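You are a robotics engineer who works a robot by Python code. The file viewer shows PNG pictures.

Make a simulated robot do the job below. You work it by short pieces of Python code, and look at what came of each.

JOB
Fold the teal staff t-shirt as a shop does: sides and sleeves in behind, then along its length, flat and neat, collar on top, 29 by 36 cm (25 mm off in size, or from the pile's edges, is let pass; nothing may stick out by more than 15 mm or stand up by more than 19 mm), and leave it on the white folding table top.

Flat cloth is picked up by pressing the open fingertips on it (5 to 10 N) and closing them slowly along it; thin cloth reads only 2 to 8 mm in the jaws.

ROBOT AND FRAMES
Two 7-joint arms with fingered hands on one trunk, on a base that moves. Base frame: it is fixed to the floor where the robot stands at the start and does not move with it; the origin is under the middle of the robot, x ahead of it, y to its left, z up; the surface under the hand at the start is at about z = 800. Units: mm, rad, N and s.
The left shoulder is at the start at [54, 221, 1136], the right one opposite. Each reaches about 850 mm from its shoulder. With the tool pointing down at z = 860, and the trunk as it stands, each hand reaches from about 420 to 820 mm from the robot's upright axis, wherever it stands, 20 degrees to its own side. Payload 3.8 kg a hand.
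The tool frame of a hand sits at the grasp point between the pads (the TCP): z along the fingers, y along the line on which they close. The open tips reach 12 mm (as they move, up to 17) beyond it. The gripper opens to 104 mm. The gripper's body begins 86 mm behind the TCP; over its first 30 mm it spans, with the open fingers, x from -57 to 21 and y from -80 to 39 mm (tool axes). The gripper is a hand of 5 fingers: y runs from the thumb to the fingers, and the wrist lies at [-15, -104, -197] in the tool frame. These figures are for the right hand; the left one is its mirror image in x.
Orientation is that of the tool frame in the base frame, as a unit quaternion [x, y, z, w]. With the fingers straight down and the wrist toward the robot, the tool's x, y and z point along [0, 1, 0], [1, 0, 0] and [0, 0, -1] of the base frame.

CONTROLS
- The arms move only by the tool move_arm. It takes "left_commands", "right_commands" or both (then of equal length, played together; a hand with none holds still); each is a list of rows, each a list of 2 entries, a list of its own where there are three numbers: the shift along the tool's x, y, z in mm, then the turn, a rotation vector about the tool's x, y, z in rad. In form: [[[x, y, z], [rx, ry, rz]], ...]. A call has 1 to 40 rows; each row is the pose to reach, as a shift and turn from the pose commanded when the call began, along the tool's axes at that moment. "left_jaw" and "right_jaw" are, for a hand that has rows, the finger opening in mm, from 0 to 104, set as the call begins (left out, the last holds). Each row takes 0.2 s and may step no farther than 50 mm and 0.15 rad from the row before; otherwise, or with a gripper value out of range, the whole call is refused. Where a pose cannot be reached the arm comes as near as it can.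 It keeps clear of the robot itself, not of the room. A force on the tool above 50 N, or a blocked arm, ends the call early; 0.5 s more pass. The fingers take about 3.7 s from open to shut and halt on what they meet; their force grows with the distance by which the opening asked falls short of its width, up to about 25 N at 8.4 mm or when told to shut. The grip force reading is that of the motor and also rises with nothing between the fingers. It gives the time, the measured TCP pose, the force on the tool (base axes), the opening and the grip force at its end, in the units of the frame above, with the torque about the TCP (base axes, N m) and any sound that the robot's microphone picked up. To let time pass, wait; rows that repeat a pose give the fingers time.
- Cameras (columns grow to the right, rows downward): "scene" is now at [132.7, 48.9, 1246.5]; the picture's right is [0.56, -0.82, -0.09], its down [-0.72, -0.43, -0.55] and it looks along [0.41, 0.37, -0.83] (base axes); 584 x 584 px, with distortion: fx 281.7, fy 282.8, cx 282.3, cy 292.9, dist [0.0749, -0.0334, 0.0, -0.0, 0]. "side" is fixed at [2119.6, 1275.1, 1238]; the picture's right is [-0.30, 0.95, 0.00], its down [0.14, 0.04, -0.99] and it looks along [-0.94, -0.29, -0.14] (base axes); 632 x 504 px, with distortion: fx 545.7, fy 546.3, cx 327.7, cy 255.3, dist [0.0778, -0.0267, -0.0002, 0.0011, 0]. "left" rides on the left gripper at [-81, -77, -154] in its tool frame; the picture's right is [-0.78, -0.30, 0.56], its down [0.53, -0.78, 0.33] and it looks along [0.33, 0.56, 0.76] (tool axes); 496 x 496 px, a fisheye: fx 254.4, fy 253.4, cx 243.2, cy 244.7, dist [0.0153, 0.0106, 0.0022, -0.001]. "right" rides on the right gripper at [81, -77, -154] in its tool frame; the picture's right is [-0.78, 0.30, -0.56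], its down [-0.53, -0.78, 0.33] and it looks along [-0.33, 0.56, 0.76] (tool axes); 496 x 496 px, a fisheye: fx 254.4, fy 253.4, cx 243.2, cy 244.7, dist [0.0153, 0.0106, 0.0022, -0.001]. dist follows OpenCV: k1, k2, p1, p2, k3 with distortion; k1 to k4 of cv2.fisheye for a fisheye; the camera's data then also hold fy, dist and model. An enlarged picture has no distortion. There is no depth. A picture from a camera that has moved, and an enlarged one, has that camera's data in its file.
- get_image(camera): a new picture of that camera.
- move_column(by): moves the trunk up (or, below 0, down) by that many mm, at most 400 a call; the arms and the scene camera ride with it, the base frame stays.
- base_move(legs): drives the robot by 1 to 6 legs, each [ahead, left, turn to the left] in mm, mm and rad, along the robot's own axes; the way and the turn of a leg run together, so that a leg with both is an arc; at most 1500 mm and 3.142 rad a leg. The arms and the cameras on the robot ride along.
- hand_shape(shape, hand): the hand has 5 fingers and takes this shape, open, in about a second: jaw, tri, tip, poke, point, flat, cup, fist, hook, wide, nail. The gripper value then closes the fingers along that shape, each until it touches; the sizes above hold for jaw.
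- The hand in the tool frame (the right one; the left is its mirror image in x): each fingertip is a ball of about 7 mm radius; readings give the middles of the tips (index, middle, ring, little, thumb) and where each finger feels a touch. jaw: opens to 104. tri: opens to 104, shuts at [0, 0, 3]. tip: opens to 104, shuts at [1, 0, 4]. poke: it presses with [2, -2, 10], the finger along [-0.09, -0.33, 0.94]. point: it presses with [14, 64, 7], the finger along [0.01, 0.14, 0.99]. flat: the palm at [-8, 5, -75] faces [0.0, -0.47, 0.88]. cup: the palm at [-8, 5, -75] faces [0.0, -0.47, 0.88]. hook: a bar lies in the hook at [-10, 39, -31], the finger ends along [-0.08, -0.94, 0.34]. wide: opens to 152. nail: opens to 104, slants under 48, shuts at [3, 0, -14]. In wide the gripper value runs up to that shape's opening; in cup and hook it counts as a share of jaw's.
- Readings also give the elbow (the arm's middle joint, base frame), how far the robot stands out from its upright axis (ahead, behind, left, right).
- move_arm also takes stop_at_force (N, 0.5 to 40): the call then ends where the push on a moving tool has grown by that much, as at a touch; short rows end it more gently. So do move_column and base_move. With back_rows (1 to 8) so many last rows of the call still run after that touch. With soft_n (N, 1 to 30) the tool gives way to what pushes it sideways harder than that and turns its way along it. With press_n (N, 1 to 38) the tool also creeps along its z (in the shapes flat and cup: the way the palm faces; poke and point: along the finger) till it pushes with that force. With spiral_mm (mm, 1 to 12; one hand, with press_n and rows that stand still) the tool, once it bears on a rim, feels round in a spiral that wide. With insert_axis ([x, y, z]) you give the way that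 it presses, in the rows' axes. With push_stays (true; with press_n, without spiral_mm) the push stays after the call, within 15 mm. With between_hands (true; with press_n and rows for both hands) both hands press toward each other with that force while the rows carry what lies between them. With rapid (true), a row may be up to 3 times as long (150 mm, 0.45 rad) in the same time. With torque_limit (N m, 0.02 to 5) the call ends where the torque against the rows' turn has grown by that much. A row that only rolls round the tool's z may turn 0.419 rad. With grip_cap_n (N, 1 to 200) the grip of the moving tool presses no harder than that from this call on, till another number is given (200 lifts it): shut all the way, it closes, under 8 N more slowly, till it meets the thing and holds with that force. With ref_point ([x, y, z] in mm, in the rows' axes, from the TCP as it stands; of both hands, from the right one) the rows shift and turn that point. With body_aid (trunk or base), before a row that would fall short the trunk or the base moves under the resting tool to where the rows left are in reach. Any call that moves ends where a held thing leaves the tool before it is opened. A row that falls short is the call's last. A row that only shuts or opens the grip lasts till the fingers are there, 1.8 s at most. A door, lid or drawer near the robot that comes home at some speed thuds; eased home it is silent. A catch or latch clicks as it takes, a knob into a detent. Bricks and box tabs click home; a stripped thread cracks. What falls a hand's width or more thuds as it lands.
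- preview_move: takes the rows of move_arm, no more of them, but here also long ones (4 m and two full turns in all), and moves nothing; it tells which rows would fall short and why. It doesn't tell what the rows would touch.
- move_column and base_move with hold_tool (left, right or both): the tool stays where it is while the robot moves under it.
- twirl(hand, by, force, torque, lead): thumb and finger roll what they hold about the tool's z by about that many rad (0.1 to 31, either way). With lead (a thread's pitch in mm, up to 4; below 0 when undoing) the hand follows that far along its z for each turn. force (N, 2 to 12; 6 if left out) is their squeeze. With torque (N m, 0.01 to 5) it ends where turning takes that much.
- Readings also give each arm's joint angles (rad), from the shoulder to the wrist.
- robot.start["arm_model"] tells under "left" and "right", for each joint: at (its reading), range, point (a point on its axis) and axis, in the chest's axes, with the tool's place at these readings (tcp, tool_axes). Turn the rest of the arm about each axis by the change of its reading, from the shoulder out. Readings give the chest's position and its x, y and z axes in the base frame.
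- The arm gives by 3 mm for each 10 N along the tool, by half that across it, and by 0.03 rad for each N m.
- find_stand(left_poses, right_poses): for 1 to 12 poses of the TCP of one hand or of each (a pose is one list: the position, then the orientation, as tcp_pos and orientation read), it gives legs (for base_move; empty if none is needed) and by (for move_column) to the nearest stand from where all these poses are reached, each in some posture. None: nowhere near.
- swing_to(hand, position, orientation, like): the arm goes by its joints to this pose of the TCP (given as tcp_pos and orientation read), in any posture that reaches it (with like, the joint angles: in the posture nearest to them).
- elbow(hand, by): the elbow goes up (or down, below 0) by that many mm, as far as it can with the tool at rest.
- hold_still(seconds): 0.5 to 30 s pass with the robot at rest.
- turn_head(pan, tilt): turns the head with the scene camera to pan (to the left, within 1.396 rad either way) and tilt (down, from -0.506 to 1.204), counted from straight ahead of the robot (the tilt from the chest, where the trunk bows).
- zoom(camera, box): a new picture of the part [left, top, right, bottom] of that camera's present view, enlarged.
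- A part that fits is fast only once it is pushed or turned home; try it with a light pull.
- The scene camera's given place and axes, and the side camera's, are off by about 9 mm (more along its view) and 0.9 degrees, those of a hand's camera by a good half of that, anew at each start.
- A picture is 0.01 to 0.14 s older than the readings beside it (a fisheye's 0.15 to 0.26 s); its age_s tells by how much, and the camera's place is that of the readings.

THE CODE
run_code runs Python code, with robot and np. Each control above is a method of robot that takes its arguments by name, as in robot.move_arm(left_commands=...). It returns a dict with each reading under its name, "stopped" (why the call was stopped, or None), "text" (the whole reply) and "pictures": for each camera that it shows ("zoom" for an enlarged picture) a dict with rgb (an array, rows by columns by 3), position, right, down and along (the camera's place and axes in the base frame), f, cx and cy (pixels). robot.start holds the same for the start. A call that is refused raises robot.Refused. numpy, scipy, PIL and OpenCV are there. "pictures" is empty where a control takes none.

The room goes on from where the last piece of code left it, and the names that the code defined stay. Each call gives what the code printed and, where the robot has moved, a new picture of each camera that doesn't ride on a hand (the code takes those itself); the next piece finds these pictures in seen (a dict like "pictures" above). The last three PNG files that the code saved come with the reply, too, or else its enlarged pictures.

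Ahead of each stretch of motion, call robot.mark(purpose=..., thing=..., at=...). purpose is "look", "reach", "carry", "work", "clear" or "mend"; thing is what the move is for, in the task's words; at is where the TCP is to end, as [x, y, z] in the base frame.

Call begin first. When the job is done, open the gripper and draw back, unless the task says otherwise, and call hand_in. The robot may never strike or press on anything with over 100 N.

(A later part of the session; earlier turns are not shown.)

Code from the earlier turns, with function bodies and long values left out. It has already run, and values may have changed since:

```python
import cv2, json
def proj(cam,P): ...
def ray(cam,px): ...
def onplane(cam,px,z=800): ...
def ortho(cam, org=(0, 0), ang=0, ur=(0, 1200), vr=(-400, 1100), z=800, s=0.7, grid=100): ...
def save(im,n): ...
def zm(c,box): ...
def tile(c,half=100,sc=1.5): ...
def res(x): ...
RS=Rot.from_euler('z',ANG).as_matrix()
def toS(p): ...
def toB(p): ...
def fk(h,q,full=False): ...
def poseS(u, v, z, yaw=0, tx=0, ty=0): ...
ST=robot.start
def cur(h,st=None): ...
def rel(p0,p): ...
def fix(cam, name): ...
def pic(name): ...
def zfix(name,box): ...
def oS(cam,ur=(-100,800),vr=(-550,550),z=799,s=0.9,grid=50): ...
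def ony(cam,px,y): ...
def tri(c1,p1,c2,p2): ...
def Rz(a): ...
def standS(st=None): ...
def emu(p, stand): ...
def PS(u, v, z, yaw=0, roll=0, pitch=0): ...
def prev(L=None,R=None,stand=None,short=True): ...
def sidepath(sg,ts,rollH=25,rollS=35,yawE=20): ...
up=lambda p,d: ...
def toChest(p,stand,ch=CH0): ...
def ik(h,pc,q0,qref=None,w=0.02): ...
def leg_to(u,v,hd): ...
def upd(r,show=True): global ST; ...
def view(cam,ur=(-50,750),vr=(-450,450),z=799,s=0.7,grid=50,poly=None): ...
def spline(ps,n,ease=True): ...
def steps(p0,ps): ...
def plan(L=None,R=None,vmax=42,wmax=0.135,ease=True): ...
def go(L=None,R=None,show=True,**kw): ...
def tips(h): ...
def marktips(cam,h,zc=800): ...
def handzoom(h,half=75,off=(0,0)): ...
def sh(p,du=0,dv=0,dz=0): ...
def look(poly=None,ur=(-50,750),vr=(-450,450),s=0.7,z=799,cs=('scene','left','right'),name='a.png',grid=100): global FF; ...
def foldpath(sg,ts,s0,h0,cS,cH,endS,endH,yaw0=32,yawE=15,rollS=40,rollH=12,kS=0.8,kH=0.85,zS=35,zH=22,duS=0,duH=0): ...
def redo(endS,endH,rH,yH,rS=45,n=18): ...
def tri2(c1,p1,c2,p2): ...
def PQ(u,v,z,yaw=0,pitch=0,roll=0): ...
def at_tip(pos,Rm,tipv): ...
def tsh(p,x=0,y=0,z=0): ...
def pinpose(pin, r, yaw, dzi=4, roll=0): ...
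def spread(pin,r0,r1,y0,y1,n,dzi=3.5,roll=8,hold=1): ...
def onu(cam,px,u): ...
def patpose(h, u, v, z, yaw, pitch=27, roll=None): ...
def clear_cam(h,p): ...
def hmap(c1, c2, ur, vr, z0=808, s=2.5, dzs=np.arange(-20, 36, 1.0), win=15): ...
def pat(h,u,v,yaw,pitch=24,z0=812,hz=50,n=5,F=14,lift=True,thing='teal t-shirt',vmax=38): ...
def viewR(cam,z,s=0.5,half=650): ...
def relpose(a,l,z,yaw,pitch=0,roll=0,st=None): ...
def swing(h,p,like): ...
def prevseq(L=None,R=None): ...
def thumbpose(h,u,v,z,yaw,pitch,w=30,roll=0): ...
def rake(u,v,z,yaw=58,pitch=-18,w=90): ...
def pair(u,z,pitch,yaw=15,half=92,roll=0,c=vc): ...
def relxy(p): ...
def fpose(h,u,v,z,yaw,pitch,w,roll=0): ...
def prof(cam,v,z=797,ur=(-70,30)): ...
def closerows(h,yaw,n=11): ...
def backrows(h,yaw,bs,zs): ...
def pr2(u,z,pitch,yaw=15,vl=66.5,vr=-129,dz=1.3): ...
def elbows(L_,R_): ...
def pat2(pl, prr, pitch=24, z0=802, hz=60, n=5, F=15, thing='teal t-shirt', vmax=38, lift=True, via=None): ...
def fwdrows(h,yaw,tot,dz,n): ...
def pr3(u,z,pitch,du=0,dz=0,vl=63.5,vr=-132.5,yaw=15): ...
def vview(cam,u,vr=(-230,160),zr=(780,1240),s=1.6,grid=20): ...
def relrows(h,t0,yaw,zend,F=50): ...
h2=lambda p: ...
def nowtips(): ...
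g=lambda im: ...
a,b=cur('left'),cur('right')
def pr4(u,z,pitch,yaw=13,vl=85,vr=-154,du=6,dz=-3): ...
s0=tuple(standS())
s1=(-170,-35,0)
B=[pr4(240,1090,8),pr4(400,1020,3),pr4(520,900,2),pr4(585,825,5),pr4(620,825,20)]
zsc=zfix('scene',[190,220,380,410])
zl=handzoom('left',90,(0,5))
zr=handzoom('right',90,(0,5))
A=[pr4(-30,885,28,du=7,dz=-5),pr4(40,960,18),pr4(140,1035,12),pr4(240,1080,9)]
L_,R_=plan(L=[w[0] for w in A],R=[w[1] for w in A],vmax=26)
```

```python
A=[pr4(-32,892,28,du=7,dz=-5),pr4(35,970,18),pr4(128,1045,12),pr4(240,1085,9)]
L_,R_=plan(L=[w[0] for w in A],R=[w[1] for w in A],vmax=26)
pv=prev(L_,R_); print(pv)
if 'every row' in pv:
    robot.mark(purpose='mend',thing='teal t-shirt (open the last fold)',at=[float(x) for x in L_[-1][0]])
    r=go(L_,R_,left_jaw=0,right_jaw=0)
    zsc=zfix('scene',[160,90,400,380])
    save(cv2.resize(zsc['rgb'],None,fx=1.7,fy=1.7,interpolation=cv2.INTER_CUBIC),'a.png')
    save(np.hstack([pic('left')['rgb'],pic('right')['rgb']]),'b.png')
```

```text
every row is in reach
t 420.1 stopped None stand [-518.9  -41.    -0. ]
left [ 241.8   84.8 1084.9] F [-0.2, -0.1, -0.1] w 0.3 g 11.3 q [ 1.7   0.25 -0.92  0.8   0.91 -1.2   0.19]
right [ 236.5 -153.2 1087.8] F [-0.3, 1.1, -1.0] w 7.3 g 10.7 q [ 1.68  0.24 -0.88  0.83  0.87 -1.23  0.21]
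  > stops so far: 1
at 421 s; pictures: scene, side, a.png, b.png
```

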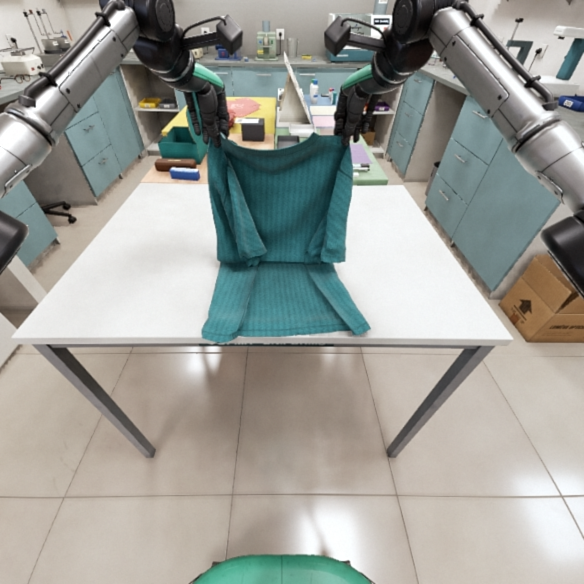

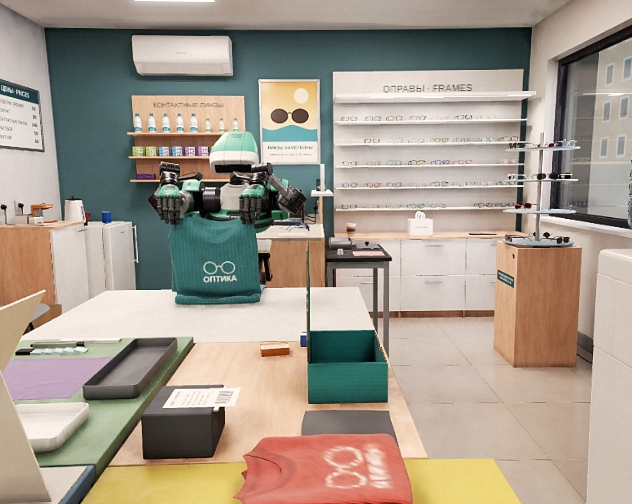

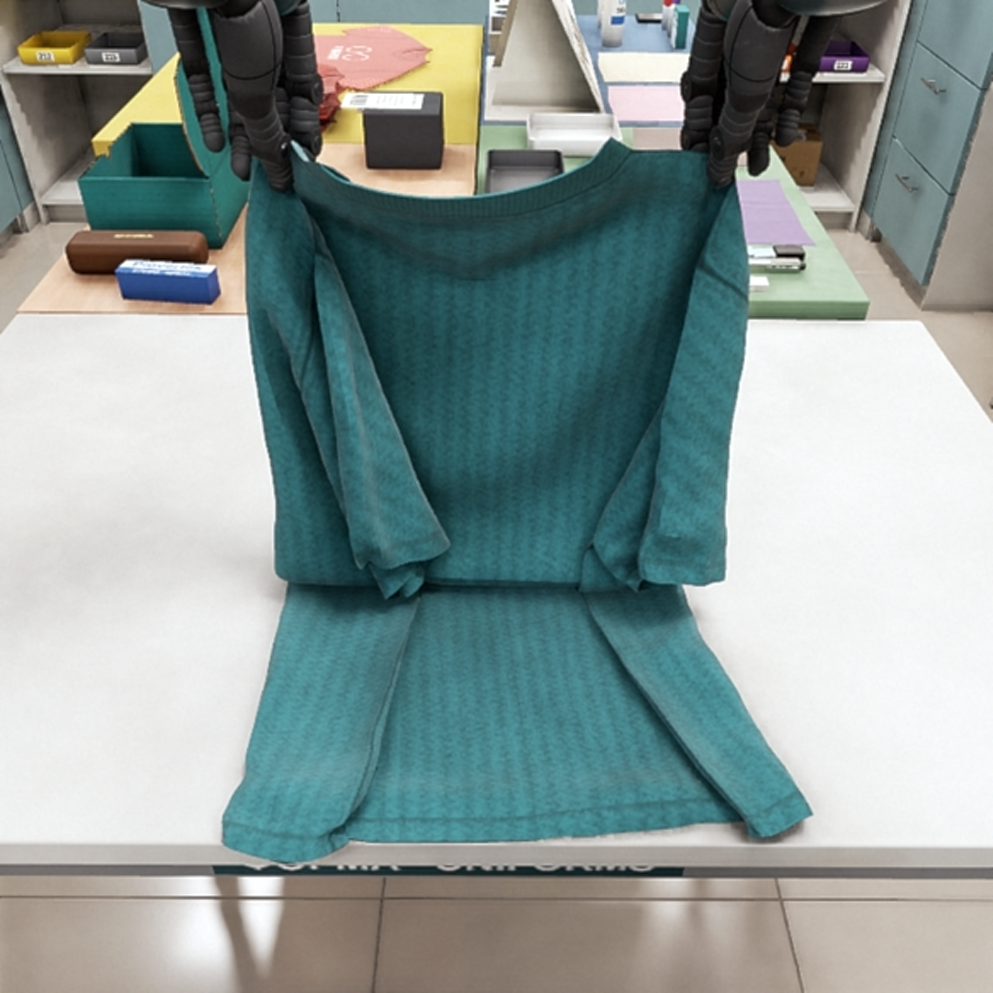

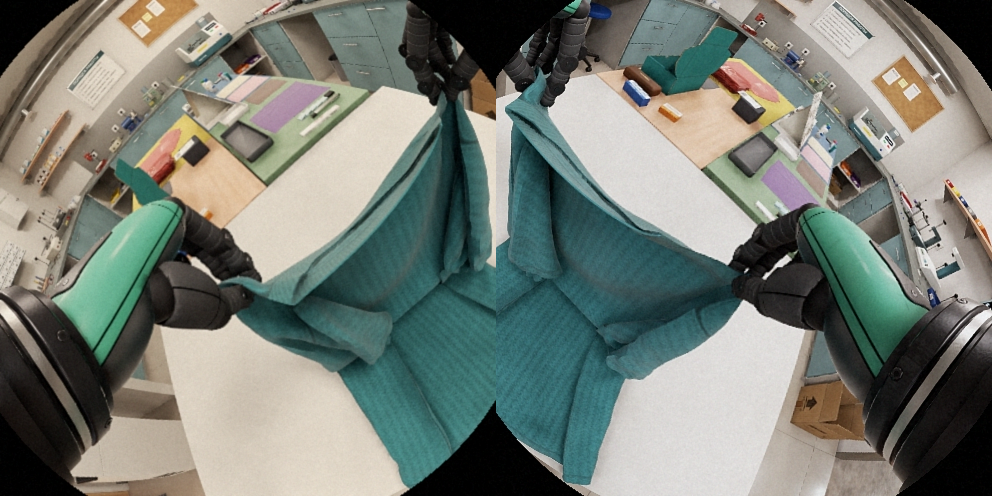

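```python
zsc=zfix('scene',[180,220,390,370])
save(view(zsc,(-40,260),(-250,170),803,2,20),'a.png')
robot.mark(purpose='mend',thing='teal t-shirt (open the last fold)',at=[float(x) for x in toB([595,85,825])])
r=upd(robot.base_move(legs=[leg_to(-175,-30,0)],hold_tool='both'))
print(ST['left_elbow'],ST['right_elbow'],ST['stands out'])
zsc=zfix('scene',[110,300,470,580])
save(view(zsc,(-40,260),(-250,170),803,2,20),'b.png')
```

```text
t 428.7 stopped None stand [-174.   -26.9    0.1]
left [ 244.1   84.2 1084.2] F [0.1, 0.0, 0.0] w 0.0 g 10.7 q [ 1.41  0.88 -0.75  2.42  1.1  -1.75  1.02]
right [ 239.  -154.1 1087.7] F [0.0, 0.3, -0.9] w 7.7 g 10.9 q [ 1.35  0.94 -0.66  2.44  1.14 -1.76  0.98]
[143.0, 687.9, 1092.1] [414.9, -149.0, 1086.1] [470.0, 360.0, 510.0, 520.0]
at 429 s; pictures: scene, side, a.png, b.png
```

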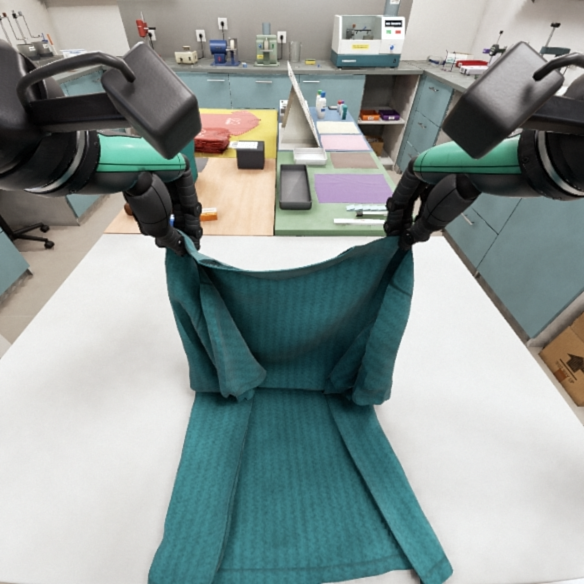

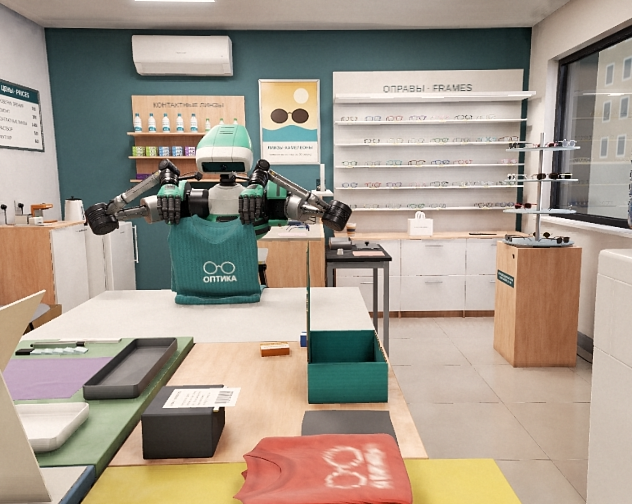

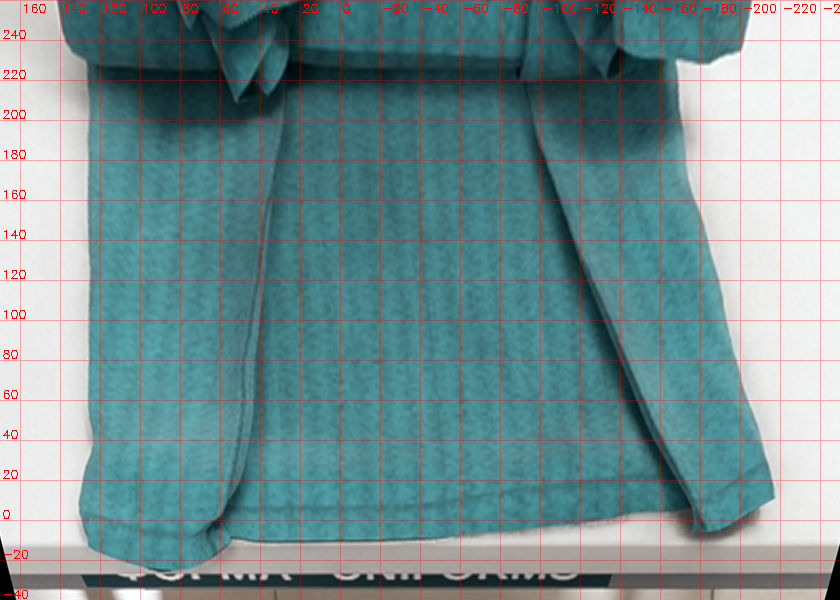

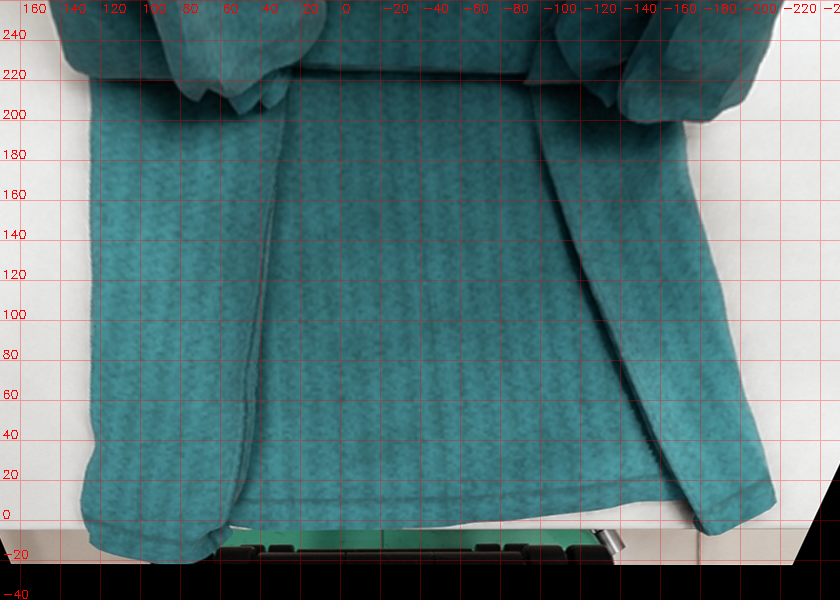

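```python
B=[pr4(340,1085,7,vl=88,vr=-151,du=4),pr4(435,1022,5,vl=92,vr=-149,du=2),pr4(525,918,5,vl=95,vr=-147,du=0,dz=-4),pr4(580,832,8,vl=97,vr=-146,du=0,dz=-5)]
L_,R_=plan(L=[w[0] for w in B],R=[w[1] for w in B],vmax=28)
pv=prev(L_,R_); print(len(L_),pv); elbows(L_[::3],R_[::3])
if 'every row' in pv:
    r=go(L_,R_)
    zsc=zfix('scene',[110,200,470,560])
    save(view(zsc,(-40,700),(-250,170),808,1.4,20),'a.png')
    save(np.hstack([pic('left')['rgb'],pic('right')['rgb']]),'b.png')
    save(cv2.resize(zfix('side',[135,265,285,345])['rgb'],None,fx=1.6,fy=1.6),'c.png')
```

```text
23 every row is in reach
left elbow z [1093. 1091. 1092. 1078. 1063. 1048. 1037. 1031.]
right elbow z [1087. 1085. 1086. 1073. 1058. 1045. 1034. 1029.]
t 434.6 stopped None stand [-174.1  -26.9    0.1]
left [579.7  96.3 830.4] F [0.2, -0.6, 0.7] w 0.0 g 11.3 q [ 1.29  0.3  -1.02  0.85  0.79 -0.82  0.28]
right [ 579.6 -146.   834.2] F [-0.9, 1.0, -0.1] w 7.7 g 11.4 q [ 1.28  0.29 -0.98  0.87  0.76 -0.84  0.28]
  > stops so far: 1
at 435 s; pictures: scene, side, a.png, b.png, c.png
```

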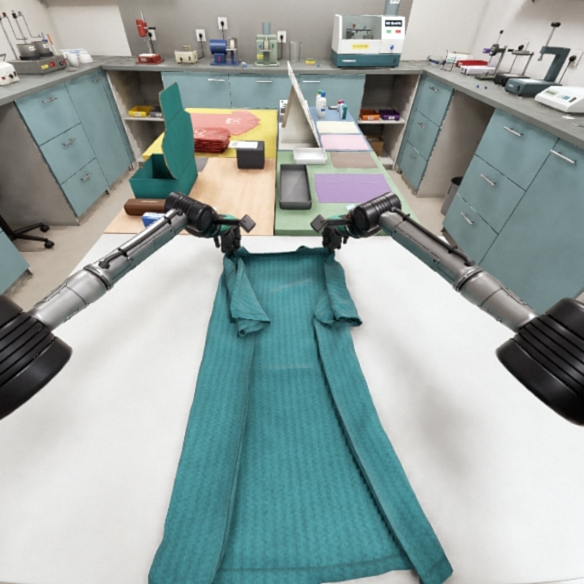

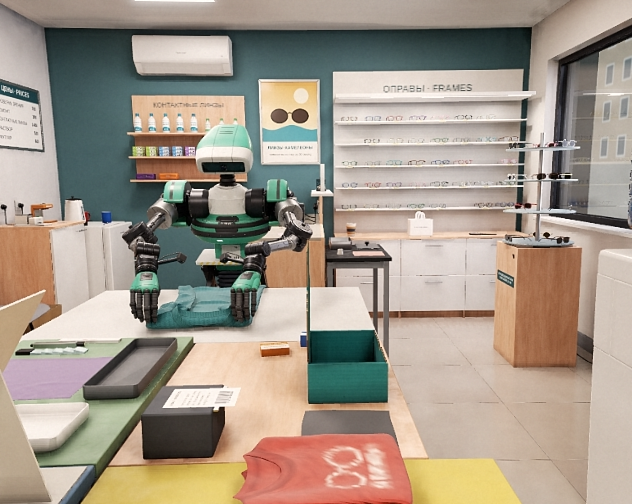

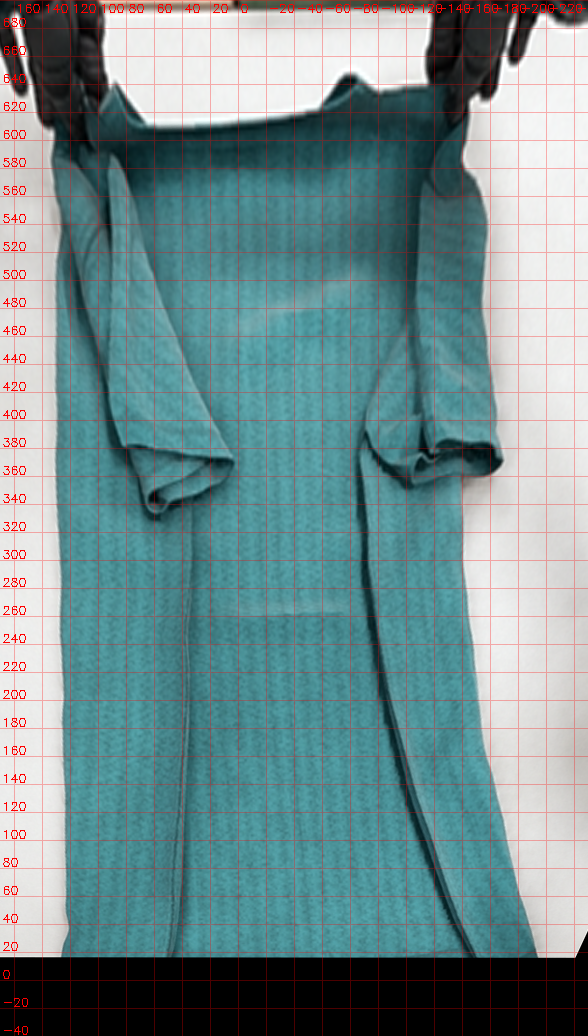

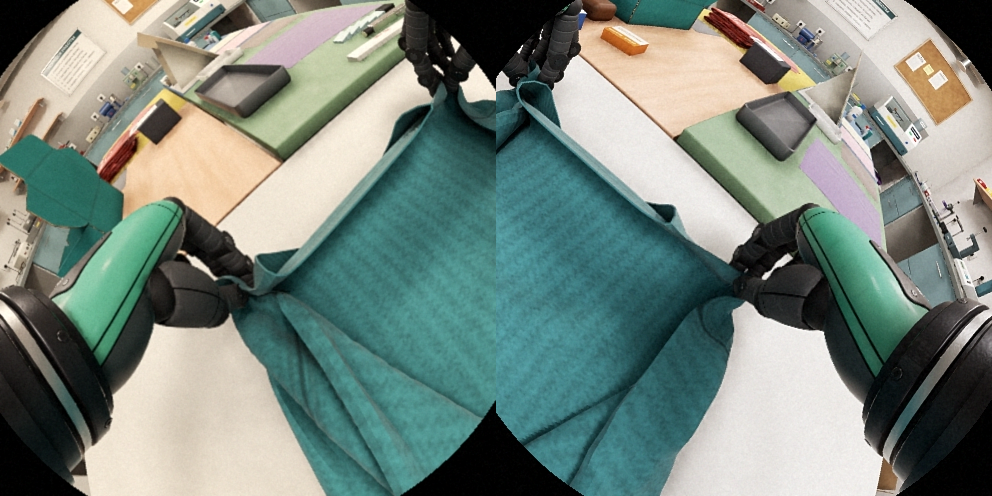

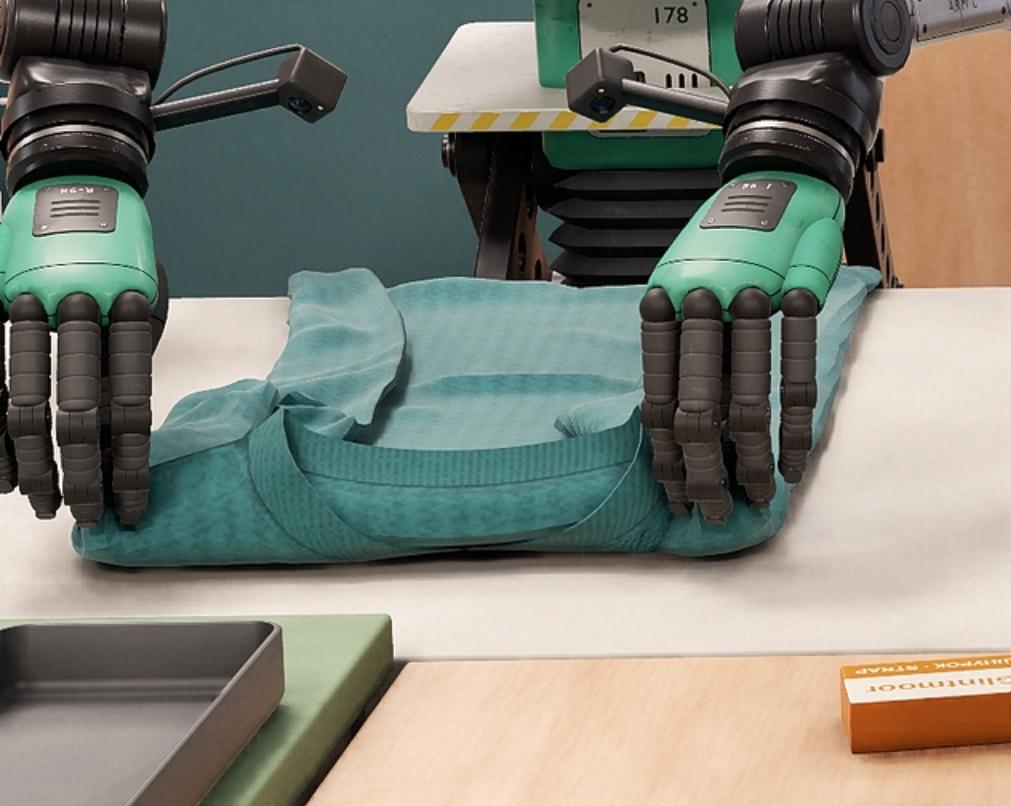

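```python
tl,tr=tips('left')[4],tips('right')[4]; print(tl,tr,ST['left_fingertips'][4],ST['right_fingertips'][4])
a,b=cur('left'),cur('right')
pre=[pr4(586,829,10,vl=97,vr=-147,du=0,dz=-5),pr4(593,827,12,vl=97,vr=-147,du=0,dz=-5)]
seq=[(597,827,13),(603,827,15),(610,828,17),(617,829,19),(624,830,21),(629,832,23),(631,840,24),(628,862,22),(612,892,17),(582,922,11),(548,945,6),(520,955,3)]
L_=[w[0] for w in pre]+[pr4(u,z,p,vl=97-min(5,i),vr=-147+min(5,i),du=0,dz=-5)[0] for i,(u,z,p) in enumerate(seq)]
R_=[w[1] for w in pre]+[pr4(u,z,p,vl=97-min(5,i),vr=-147+min(5,i),du=0,dz=-5)[1] for i,(u,z,p) in enumerate(seq)]
pv=prev(L_,R_); print(pv,steps(a,L_))
if 'every row' in pv:
    robot.mark(purpose='clear',thing='teal t-shirt',at=[float(x) for x in L_[-1][0]])
    r=go(L_,R_,left_jaw=44,right_jaw=44)
    zsc=zfix('scene',[170,210,400,440])
    FF={'scene':zsc,'left':pic('left'),'right':pic('right')}
    save(np.hstack([view(c,(280,700),(-230,170),810,1.45,20) for c in FF.values()]),'a.png')
    save(np.hstack([FF['left']['rgb'],FF['right']['rgb']]),'b.png')
    zsd=zfix('side',[135,265,285,345])
    save(cv2.resize(zsd['rgb'],None,fx=1.6,fy=1.6),'c.png')
```

```text
[582.68 102.19 831.13] [ 590.89 -146.6   836.52] [6.4, 1.7, -0.5] [-3.1, 11.1, -0.8]
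every row is in reach (np.float64(42.42640687119286), 0.1047197551196598)
t 438.4 stopped None stand [-174.1  -26.9    0.1]
left [519.7  93.1 952. ] F [-0.1, -0.1, 0.0] w 40.9 g 0.1 q [ 1.4   0.48 -1.01  1.29  0.86 -1.21  0.45]
right [ 520.  -142.6  958. ] F [-0.2, 0.3, -0.9] w 42.3 g 0.0 q [ 1.37  0.46 -0.95  1.29  0.82 -1.25  0.44]
  > stops so far: 1
at 438 s; pictures: scene, side, a.png, b.png, c.png
```

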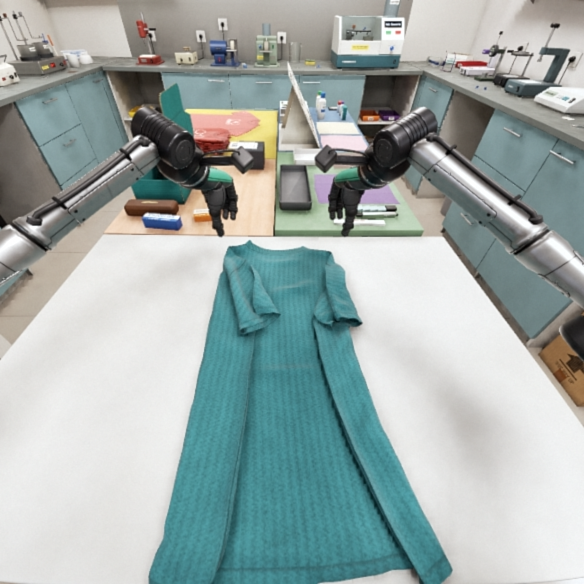

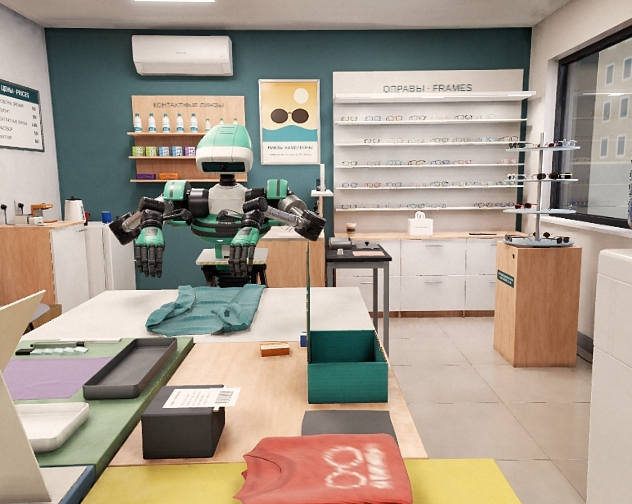

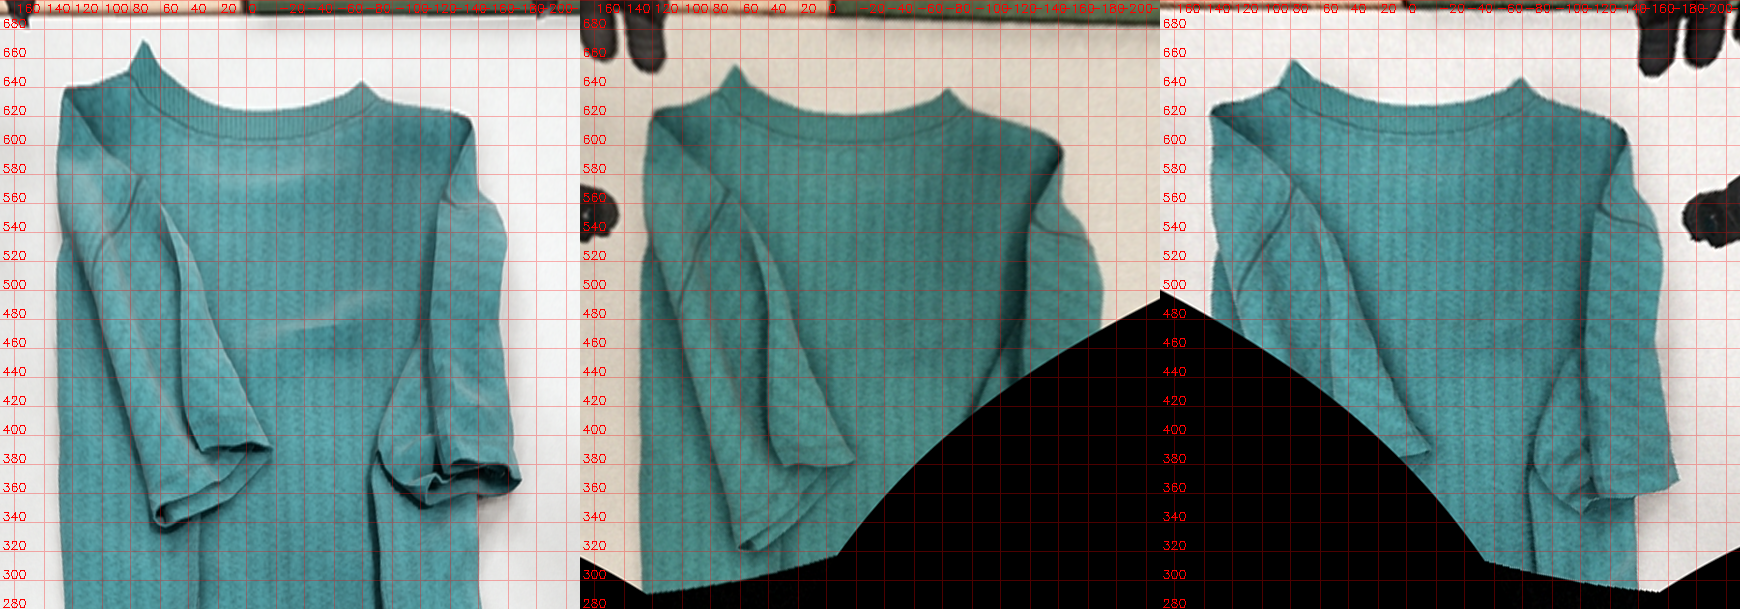

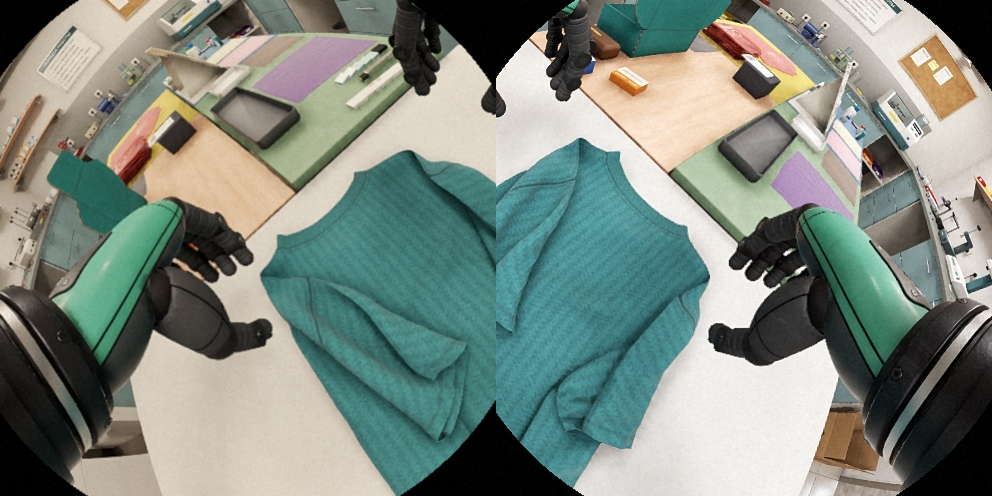

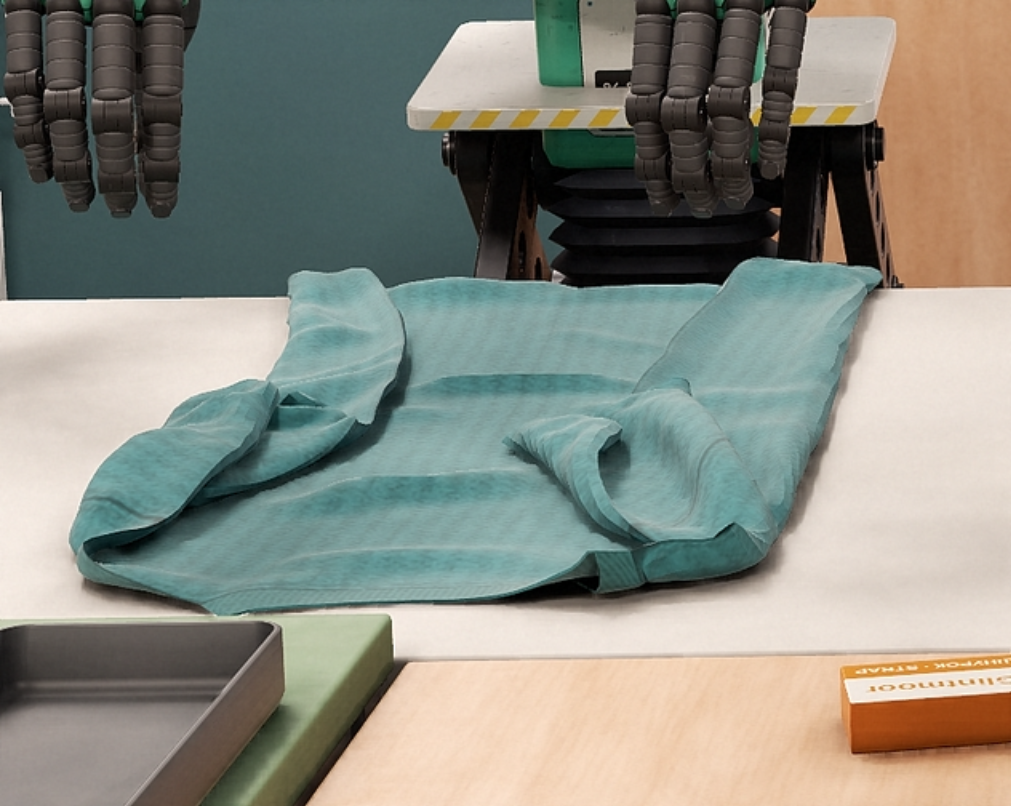

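```python
def samp(cam,U,V,z):
    P=np.stack([U,V,np.full_like(U,z)],-1)@RS.T+toB([0,0,0])
    q=proj(cam,P).astype(np.float32); im=cam['_g'] if '_g' in cam else None
    if im is None:
        im=cam['rgb'][...,1].astype(np.float32); cam['_g']=im
    H,W_=im.shape; ok=(q[...,0]>1)&(q[...,0]<W_-2)&(q[...,1]>1)&(q[...,1]<H-2)
    return cv2.remap(im,q[...,0],q[...,1],cv2.INTER_CUBIC),ok
def sweep(pairs,ur,vr,zs=np.arange(794,850,1.0),s=1.0,win=7,hp=4):
    u=np.arange(ur[1],ur[0],-1/s); v=np.arange(vr[1],vr[0],-1/s); V,U=np.meshgrid(v,u)
    G=lambda x,sg:cv2.GaussianBlur(x,(0,0),sg*s)
    C=[]
    for z in zs:
        num=0;den=0; cache={}
        for c1,c2 in pairs:
            for c in (c1,c2):
                if id(c) not in cache:
                    a,ok=samp(c,U,V,z); a=np.log(np.maximum(G(a,0.9),5)); cache[id(c)]=(a-G(a,hp),ok)
            (a,o1),(b,o2)=cache[id(c1)],cache[id(c2)]; ok=(o1&o2).astype(np.float32)
            n=G(a*b*ok,win)/np.sqrt(G(a*a*ok,win)*G(b*b*ok,win)+1e-12)
            num=num+n*ok; den=den+ok
        C.append(num/np.maximum(den,1))
    C=np.array(C); k=C.argmax(0); return zs[k],C.max(0),U,V
def showH(Hh,Cf,ur,vr,s,lo=796,hi=846,thr=0.3,step=25,zoom=2):
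    im=cv2.applyColorMap(np.clip((Hh-lo)/(hi-lo)*255,0,255).astype(np.uint8),cv2.COLORMAP_TURBO)[...,::-1].copy(); im[Cf<thr]=40
    im=cv2.resize(im,None,fx=zoom,fy=zoom,interpolation=cv2.INTER_NEAREST)
    for i in range(int(step*s/2),Hh.shape[0],int(step*s)):
        for j in range(int(step*s/2),Hh.shape[1],int(step*s)):
            if Cf[i,j]>thr: cv2.putText(im,'%d'%(Hh[i,j]-796),(j*zoom-8,i*zoom+4),0,0.42,(255,255,255),1,cv2.LINE_AA)
    return im
zl=zfix('left',[240,120,496,470]); zr=zfix('right',[0,120,256,470])
ur=(300,680); vr=(-210,160)
Hh,Cf,U,V=sweep([(zl,zr),(zl,zsc),(zr,zsc)],ur,vr)
save(np.hstack([showH(Hh,Cf,ur,vr,1.0,step=20),view(zl,ur,vr,815,2,20)]),'a.png')
```

```text
at 438 s; pictures: a.png
```

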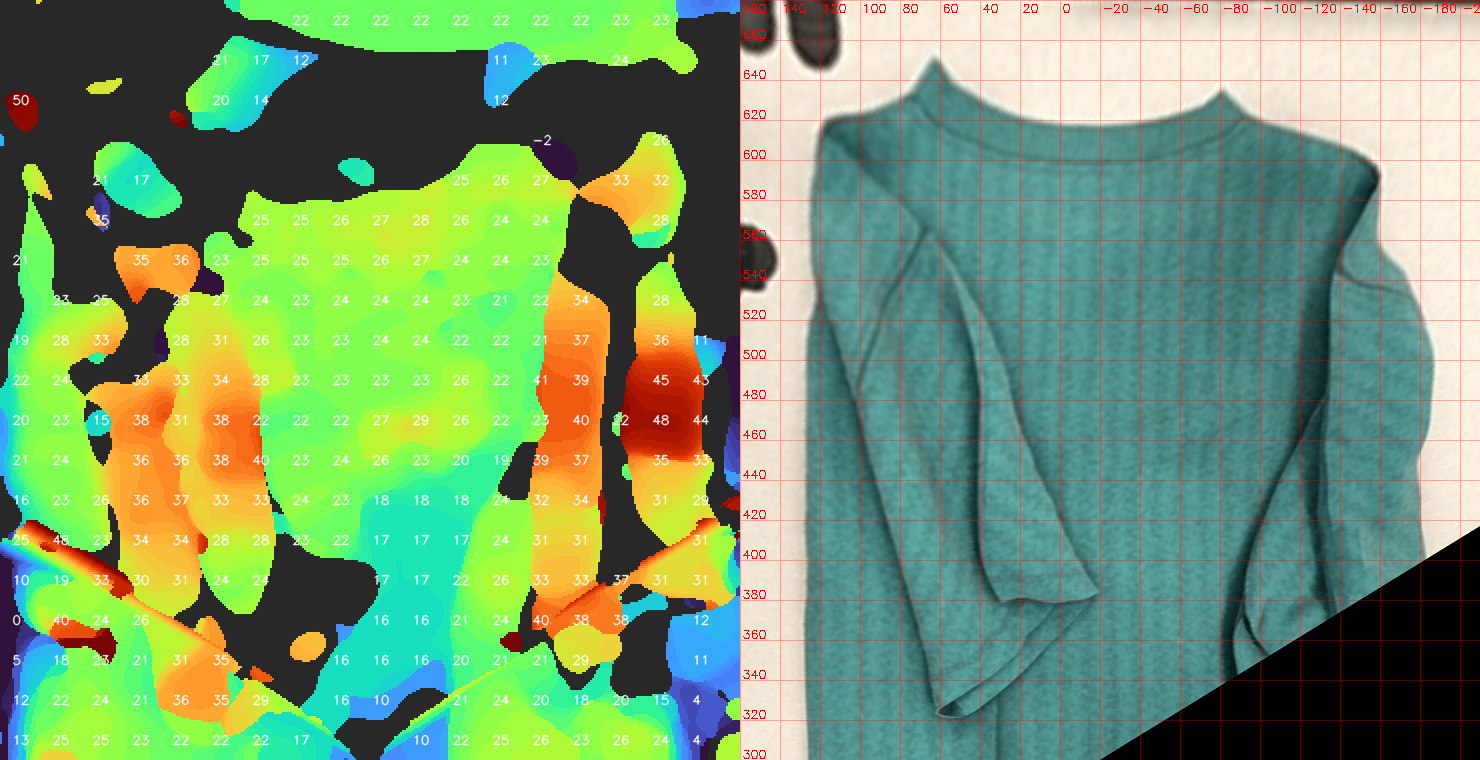

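```python
zs1=zfix('scene',[222,275,292,345]); zs2=zfix('scene',[300,270,370,340])
zl=zfix('left',[370,300,496,460]); zr=zfix('right',[30,340,170,470])
save(np.hstack([zs1['rgb'],zs2['rgb']]),'a.png')
save(np.hstack([zl['rgb'],zr['rgb']]),'b.png')
zsd=zfix('side',[140,290,260,340]); save(cv2.resize(zsd['rgb'],None,fx=2,fy=2,interpolation=cv2.INTER_CUBIC)[200:800],'c.png')
print(zl['rgb'].shape,zr['rgb'].shape)
```

```text
(496, 496, 3) (496, 496, 3)
at 438 s; pictures: a.png, b.png, c.png
```

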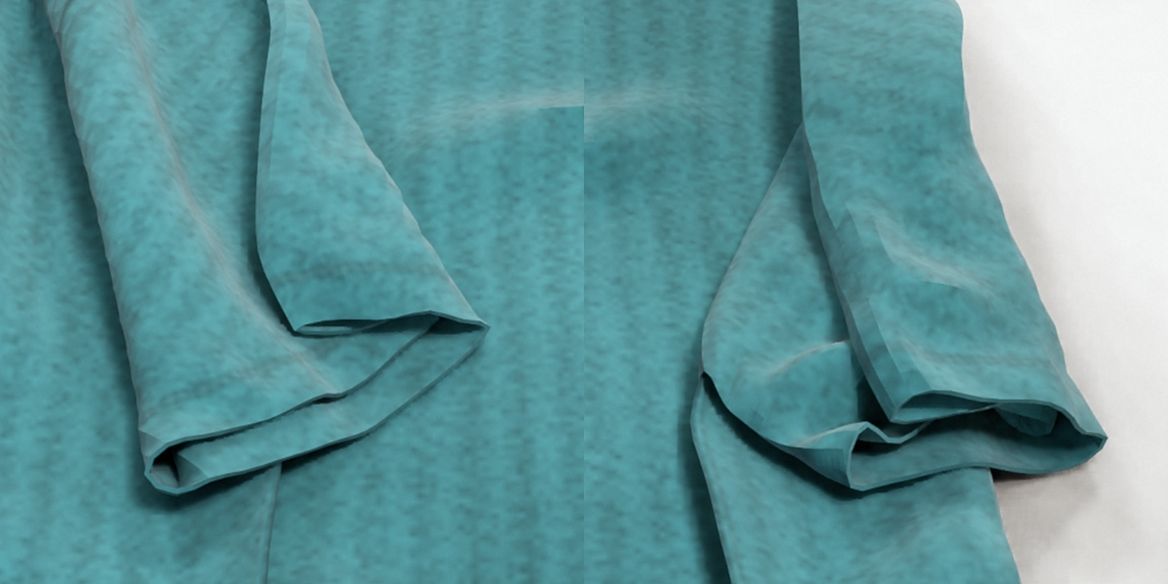

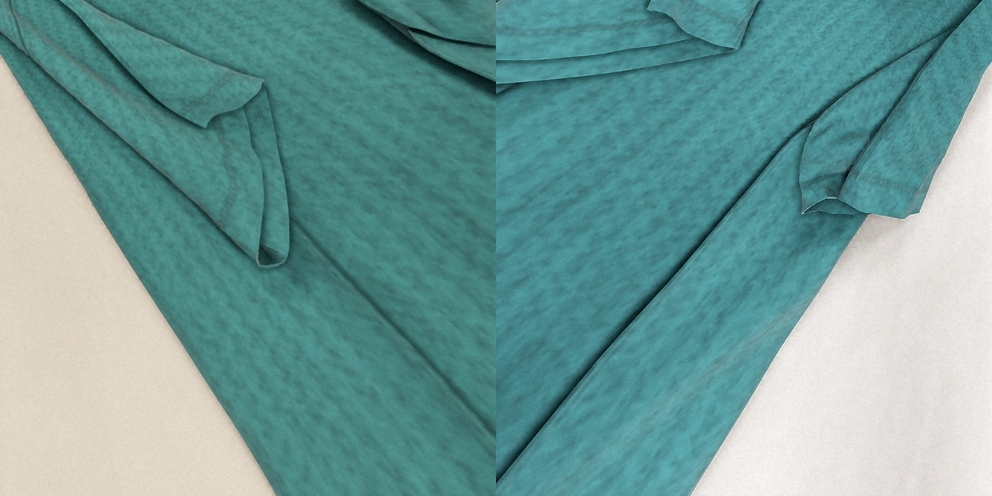

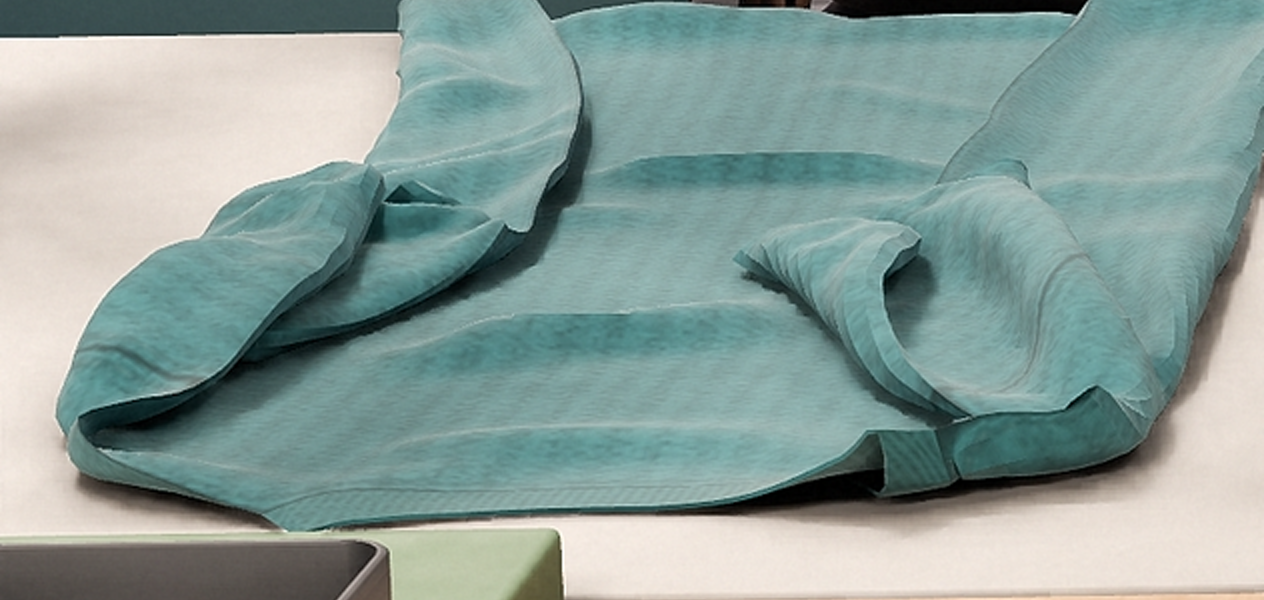

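```python
R2=lambda p:(p[0]-584,p[1]); R3=lambda p:(p[0]-496,p[1]); SD=lambda p:(p[0]/2,(p[1]+200)/2)
print('L T   ',tri2(zs1,(296,333),zl,(206,128)),tri2(zs1,(296,333),zsd,SD((920,238))))
print('L curl',tri2(zs1,(488,327),zl,(264,82)),tri2(zs1,(488,327),zsd,SD((735,260))))
print('L low ',tri2(zs1,(146,470),zl,(258,262)))
print('R T   ',tri2(zs2,R2((893,420)),zr,R3((840,195))),tri2(zs2,R2((893,420)),zsd,SD((383,180))))
print('R out ',tri2(zs2,R2((1106,438)),zr,R3((919,213))))
print('R low ',tri2(zs2,R2((852,487)),zr,R3((803,213))))
print('R in  ',tri2(zs2,R2((703,373)),zr,R3((813,122))))
print(toS(onplane(zs2,R2((1000,400)),826)).round())
```

```text
L T    (array([378.9,  29.3, 820.3]), np.float64(0.3)) (array([387. ,  34. , 810.3]), np.float64(7.2))
L curl (array([383.1, -18.3, 818.1]), np.float64(0.5)) (array([393.8, -18.2, 806. ]), np.float64(0.7))
L low  (array([328.8,  60.2, 829. ]), np.float64(0.8))
R T    (array([ 361.5, -132.1,  824.9]), np.float64(2.0)) (array([ 361.1, -132.6,  825.1]), np.float64(0.9))
R out  (array([ 368.8, -189.3,  809.8]), np.float64(0.5))
R low  (array([ 347. , -121.6,  817.1]), np.float64(1.4))
R in   (array([381.2, -88. , 819.4]), np.float64(1.9))
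[ 367. -160.  826.]
at 438 s; pictures: none, as the robot has not moved
```

```python
P=fpose('right',492,-101,815,55,-8,44)
print(toS(P[0]).round(1),'thumb',toS(P[0]+P[1]@np.array([0,-29.8,2.7])).round(1),[toS(P[0]+P[1]@np.array(t)).round() for t in ([6,29,3],[-11,29,4],[-28,30,0],[-43,29,-16])])
E=PQ(530,-70,830,25,0)
_,R_=plan(R=[up(P,60),up(P,32)],vmax=30)
print(len(R_),prev(None,R_+[P,up(P,20),E]))
if 'every row' in prev(None,R_+[P,up(P,20),E]):
    robot.mark(purpose='mend',thing='right sleeve of the teal t-shirt',at=[float(x) for x in P[0]])
    r=go(None,R_,right_jaw=44)
    zr=handzoom('right',110,(0,20))
    zl=zfix('left',[400,130,496,260])
    save(np.hstack([marktips(zr,'right',815),marktips(zl,'right',815)]),'a.png')
    zsd=zfix('side',[130,275,220,345]); save(marktips(zsd,'right',815),'b.png')
```

```text
[ 473.8 -122.7  822.8] thumb [ 456.6 -147.1  824.3] [array([485., -96., 816.]), array([ 499., -106.,  815.]), array([ 514., -114.,  819.]), array([ 527., -122.,  835.])]
9 every row is in reach
t 440.7 stopped None stand [-174.1  -26.9    0.1]
left [520.3  93.  952. ] F [0.1, 0.0, 0.3] w 40.9 g 0.0 q [ 1.4   0.48 -1.01  1.29  0.86 -1.22  0.45]
right [ 472.7 -122.   854.9] F [0.4, 0.3, -0.5] w 42.3 g 0.0 q [ 1.3   0.38 -0.97  1.04  1.24 -1.27 -0.47]
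  > stops so far: 1
at 441 s; pictures: scene, side, a.png, b.png
```

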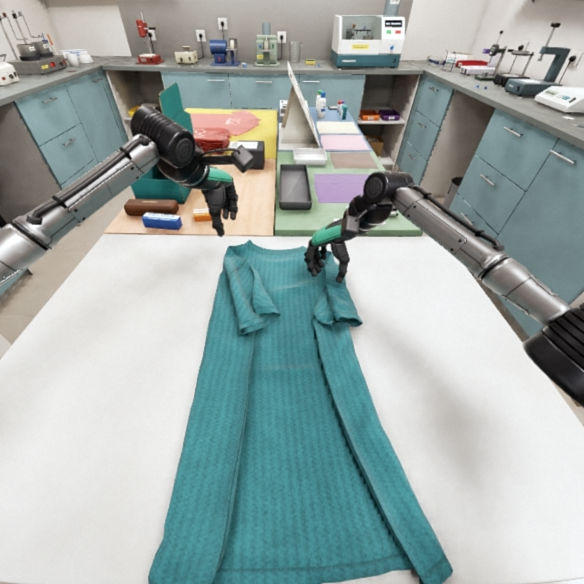

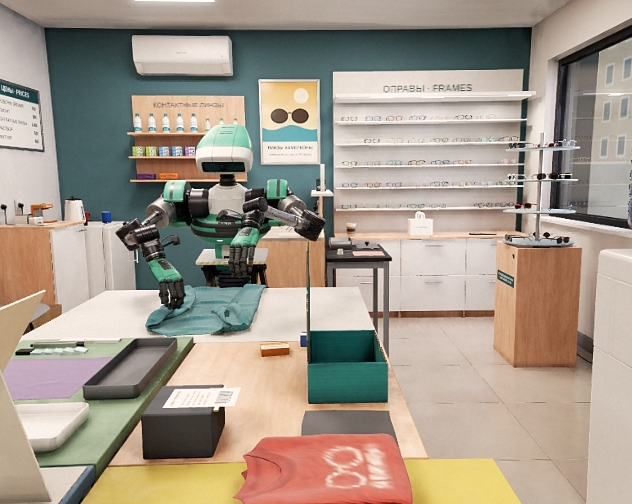

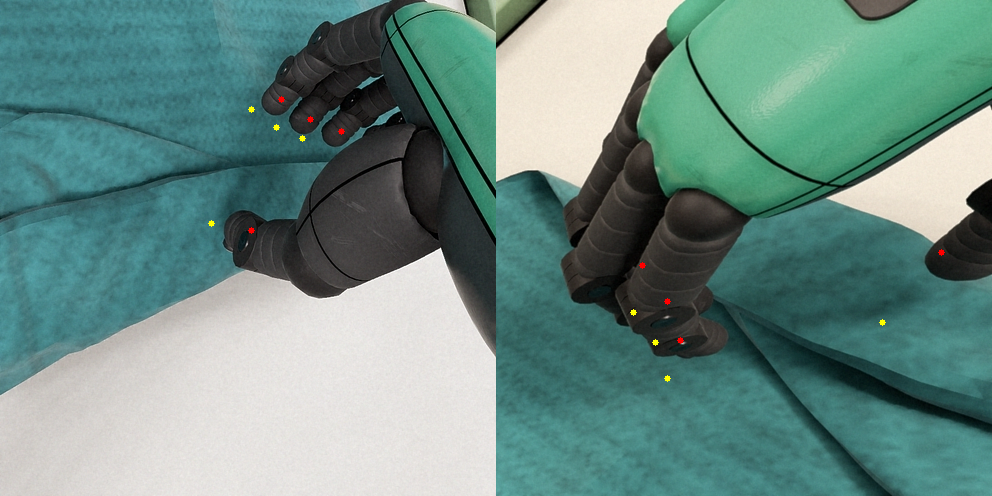

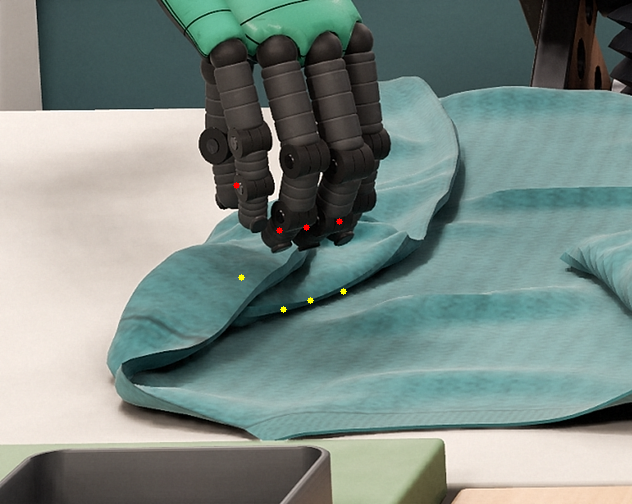

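```python
R_=[up(P,20),up(P,8),up(P,0)]
r=go(None,R_,show=False); print(r['right_force'],tips('right').round()[[0,1,2,4]])
R_=[P]*7+[up(P,1),up(P,3),up(P,9),up(P,18),sh(P,2,4,28)]
r=go(None,R_,right_jaw=0)
print(tips('right').round()[[0,1,2,4]])
zr=handzoom('right',110,(0,20))
zl=zfix('left',[400,130,496,260])
save(np.hstack([zr['rgb'],zl['rgb']]),'a.png')
zsd=zfix('side',[130,275,220,345]); save(zsd['rgb'],'b.png')
```

```text
> stops so far: 1
[-0.1, 0.7, -0.5] [[ 485.  -97.  815.]
 [ 499. -107.  816.]
 [ 514. -115.  819.]
 [ 457. -148.  825.]]
t 444.7 stopped None stand [-174.1  -26.9    0.1]
left [520.1  93.2 952. ] F [-0.1, 0.3, 0.5] w 40.9 g 0.3 q [ 1.4   0.48 -1.01  1.29  0.86 -1.22  0.45]
right [ 475.4 -118.5  850.2] F [-0.1, 0.8, -0.6] w 0.0 g 25.1 q [ 1.3   0.35 -0.97  1.02  1.22 -1.26 -0.48]
  > stops so far: 1
[[ 472. -112.  846.]
 [ 487. -124.  845.]
 [ 497. -134.  851.]
 [ 470. -127.  847.]]
at 446 s; pictures: scene, side, a.png, b.png
```

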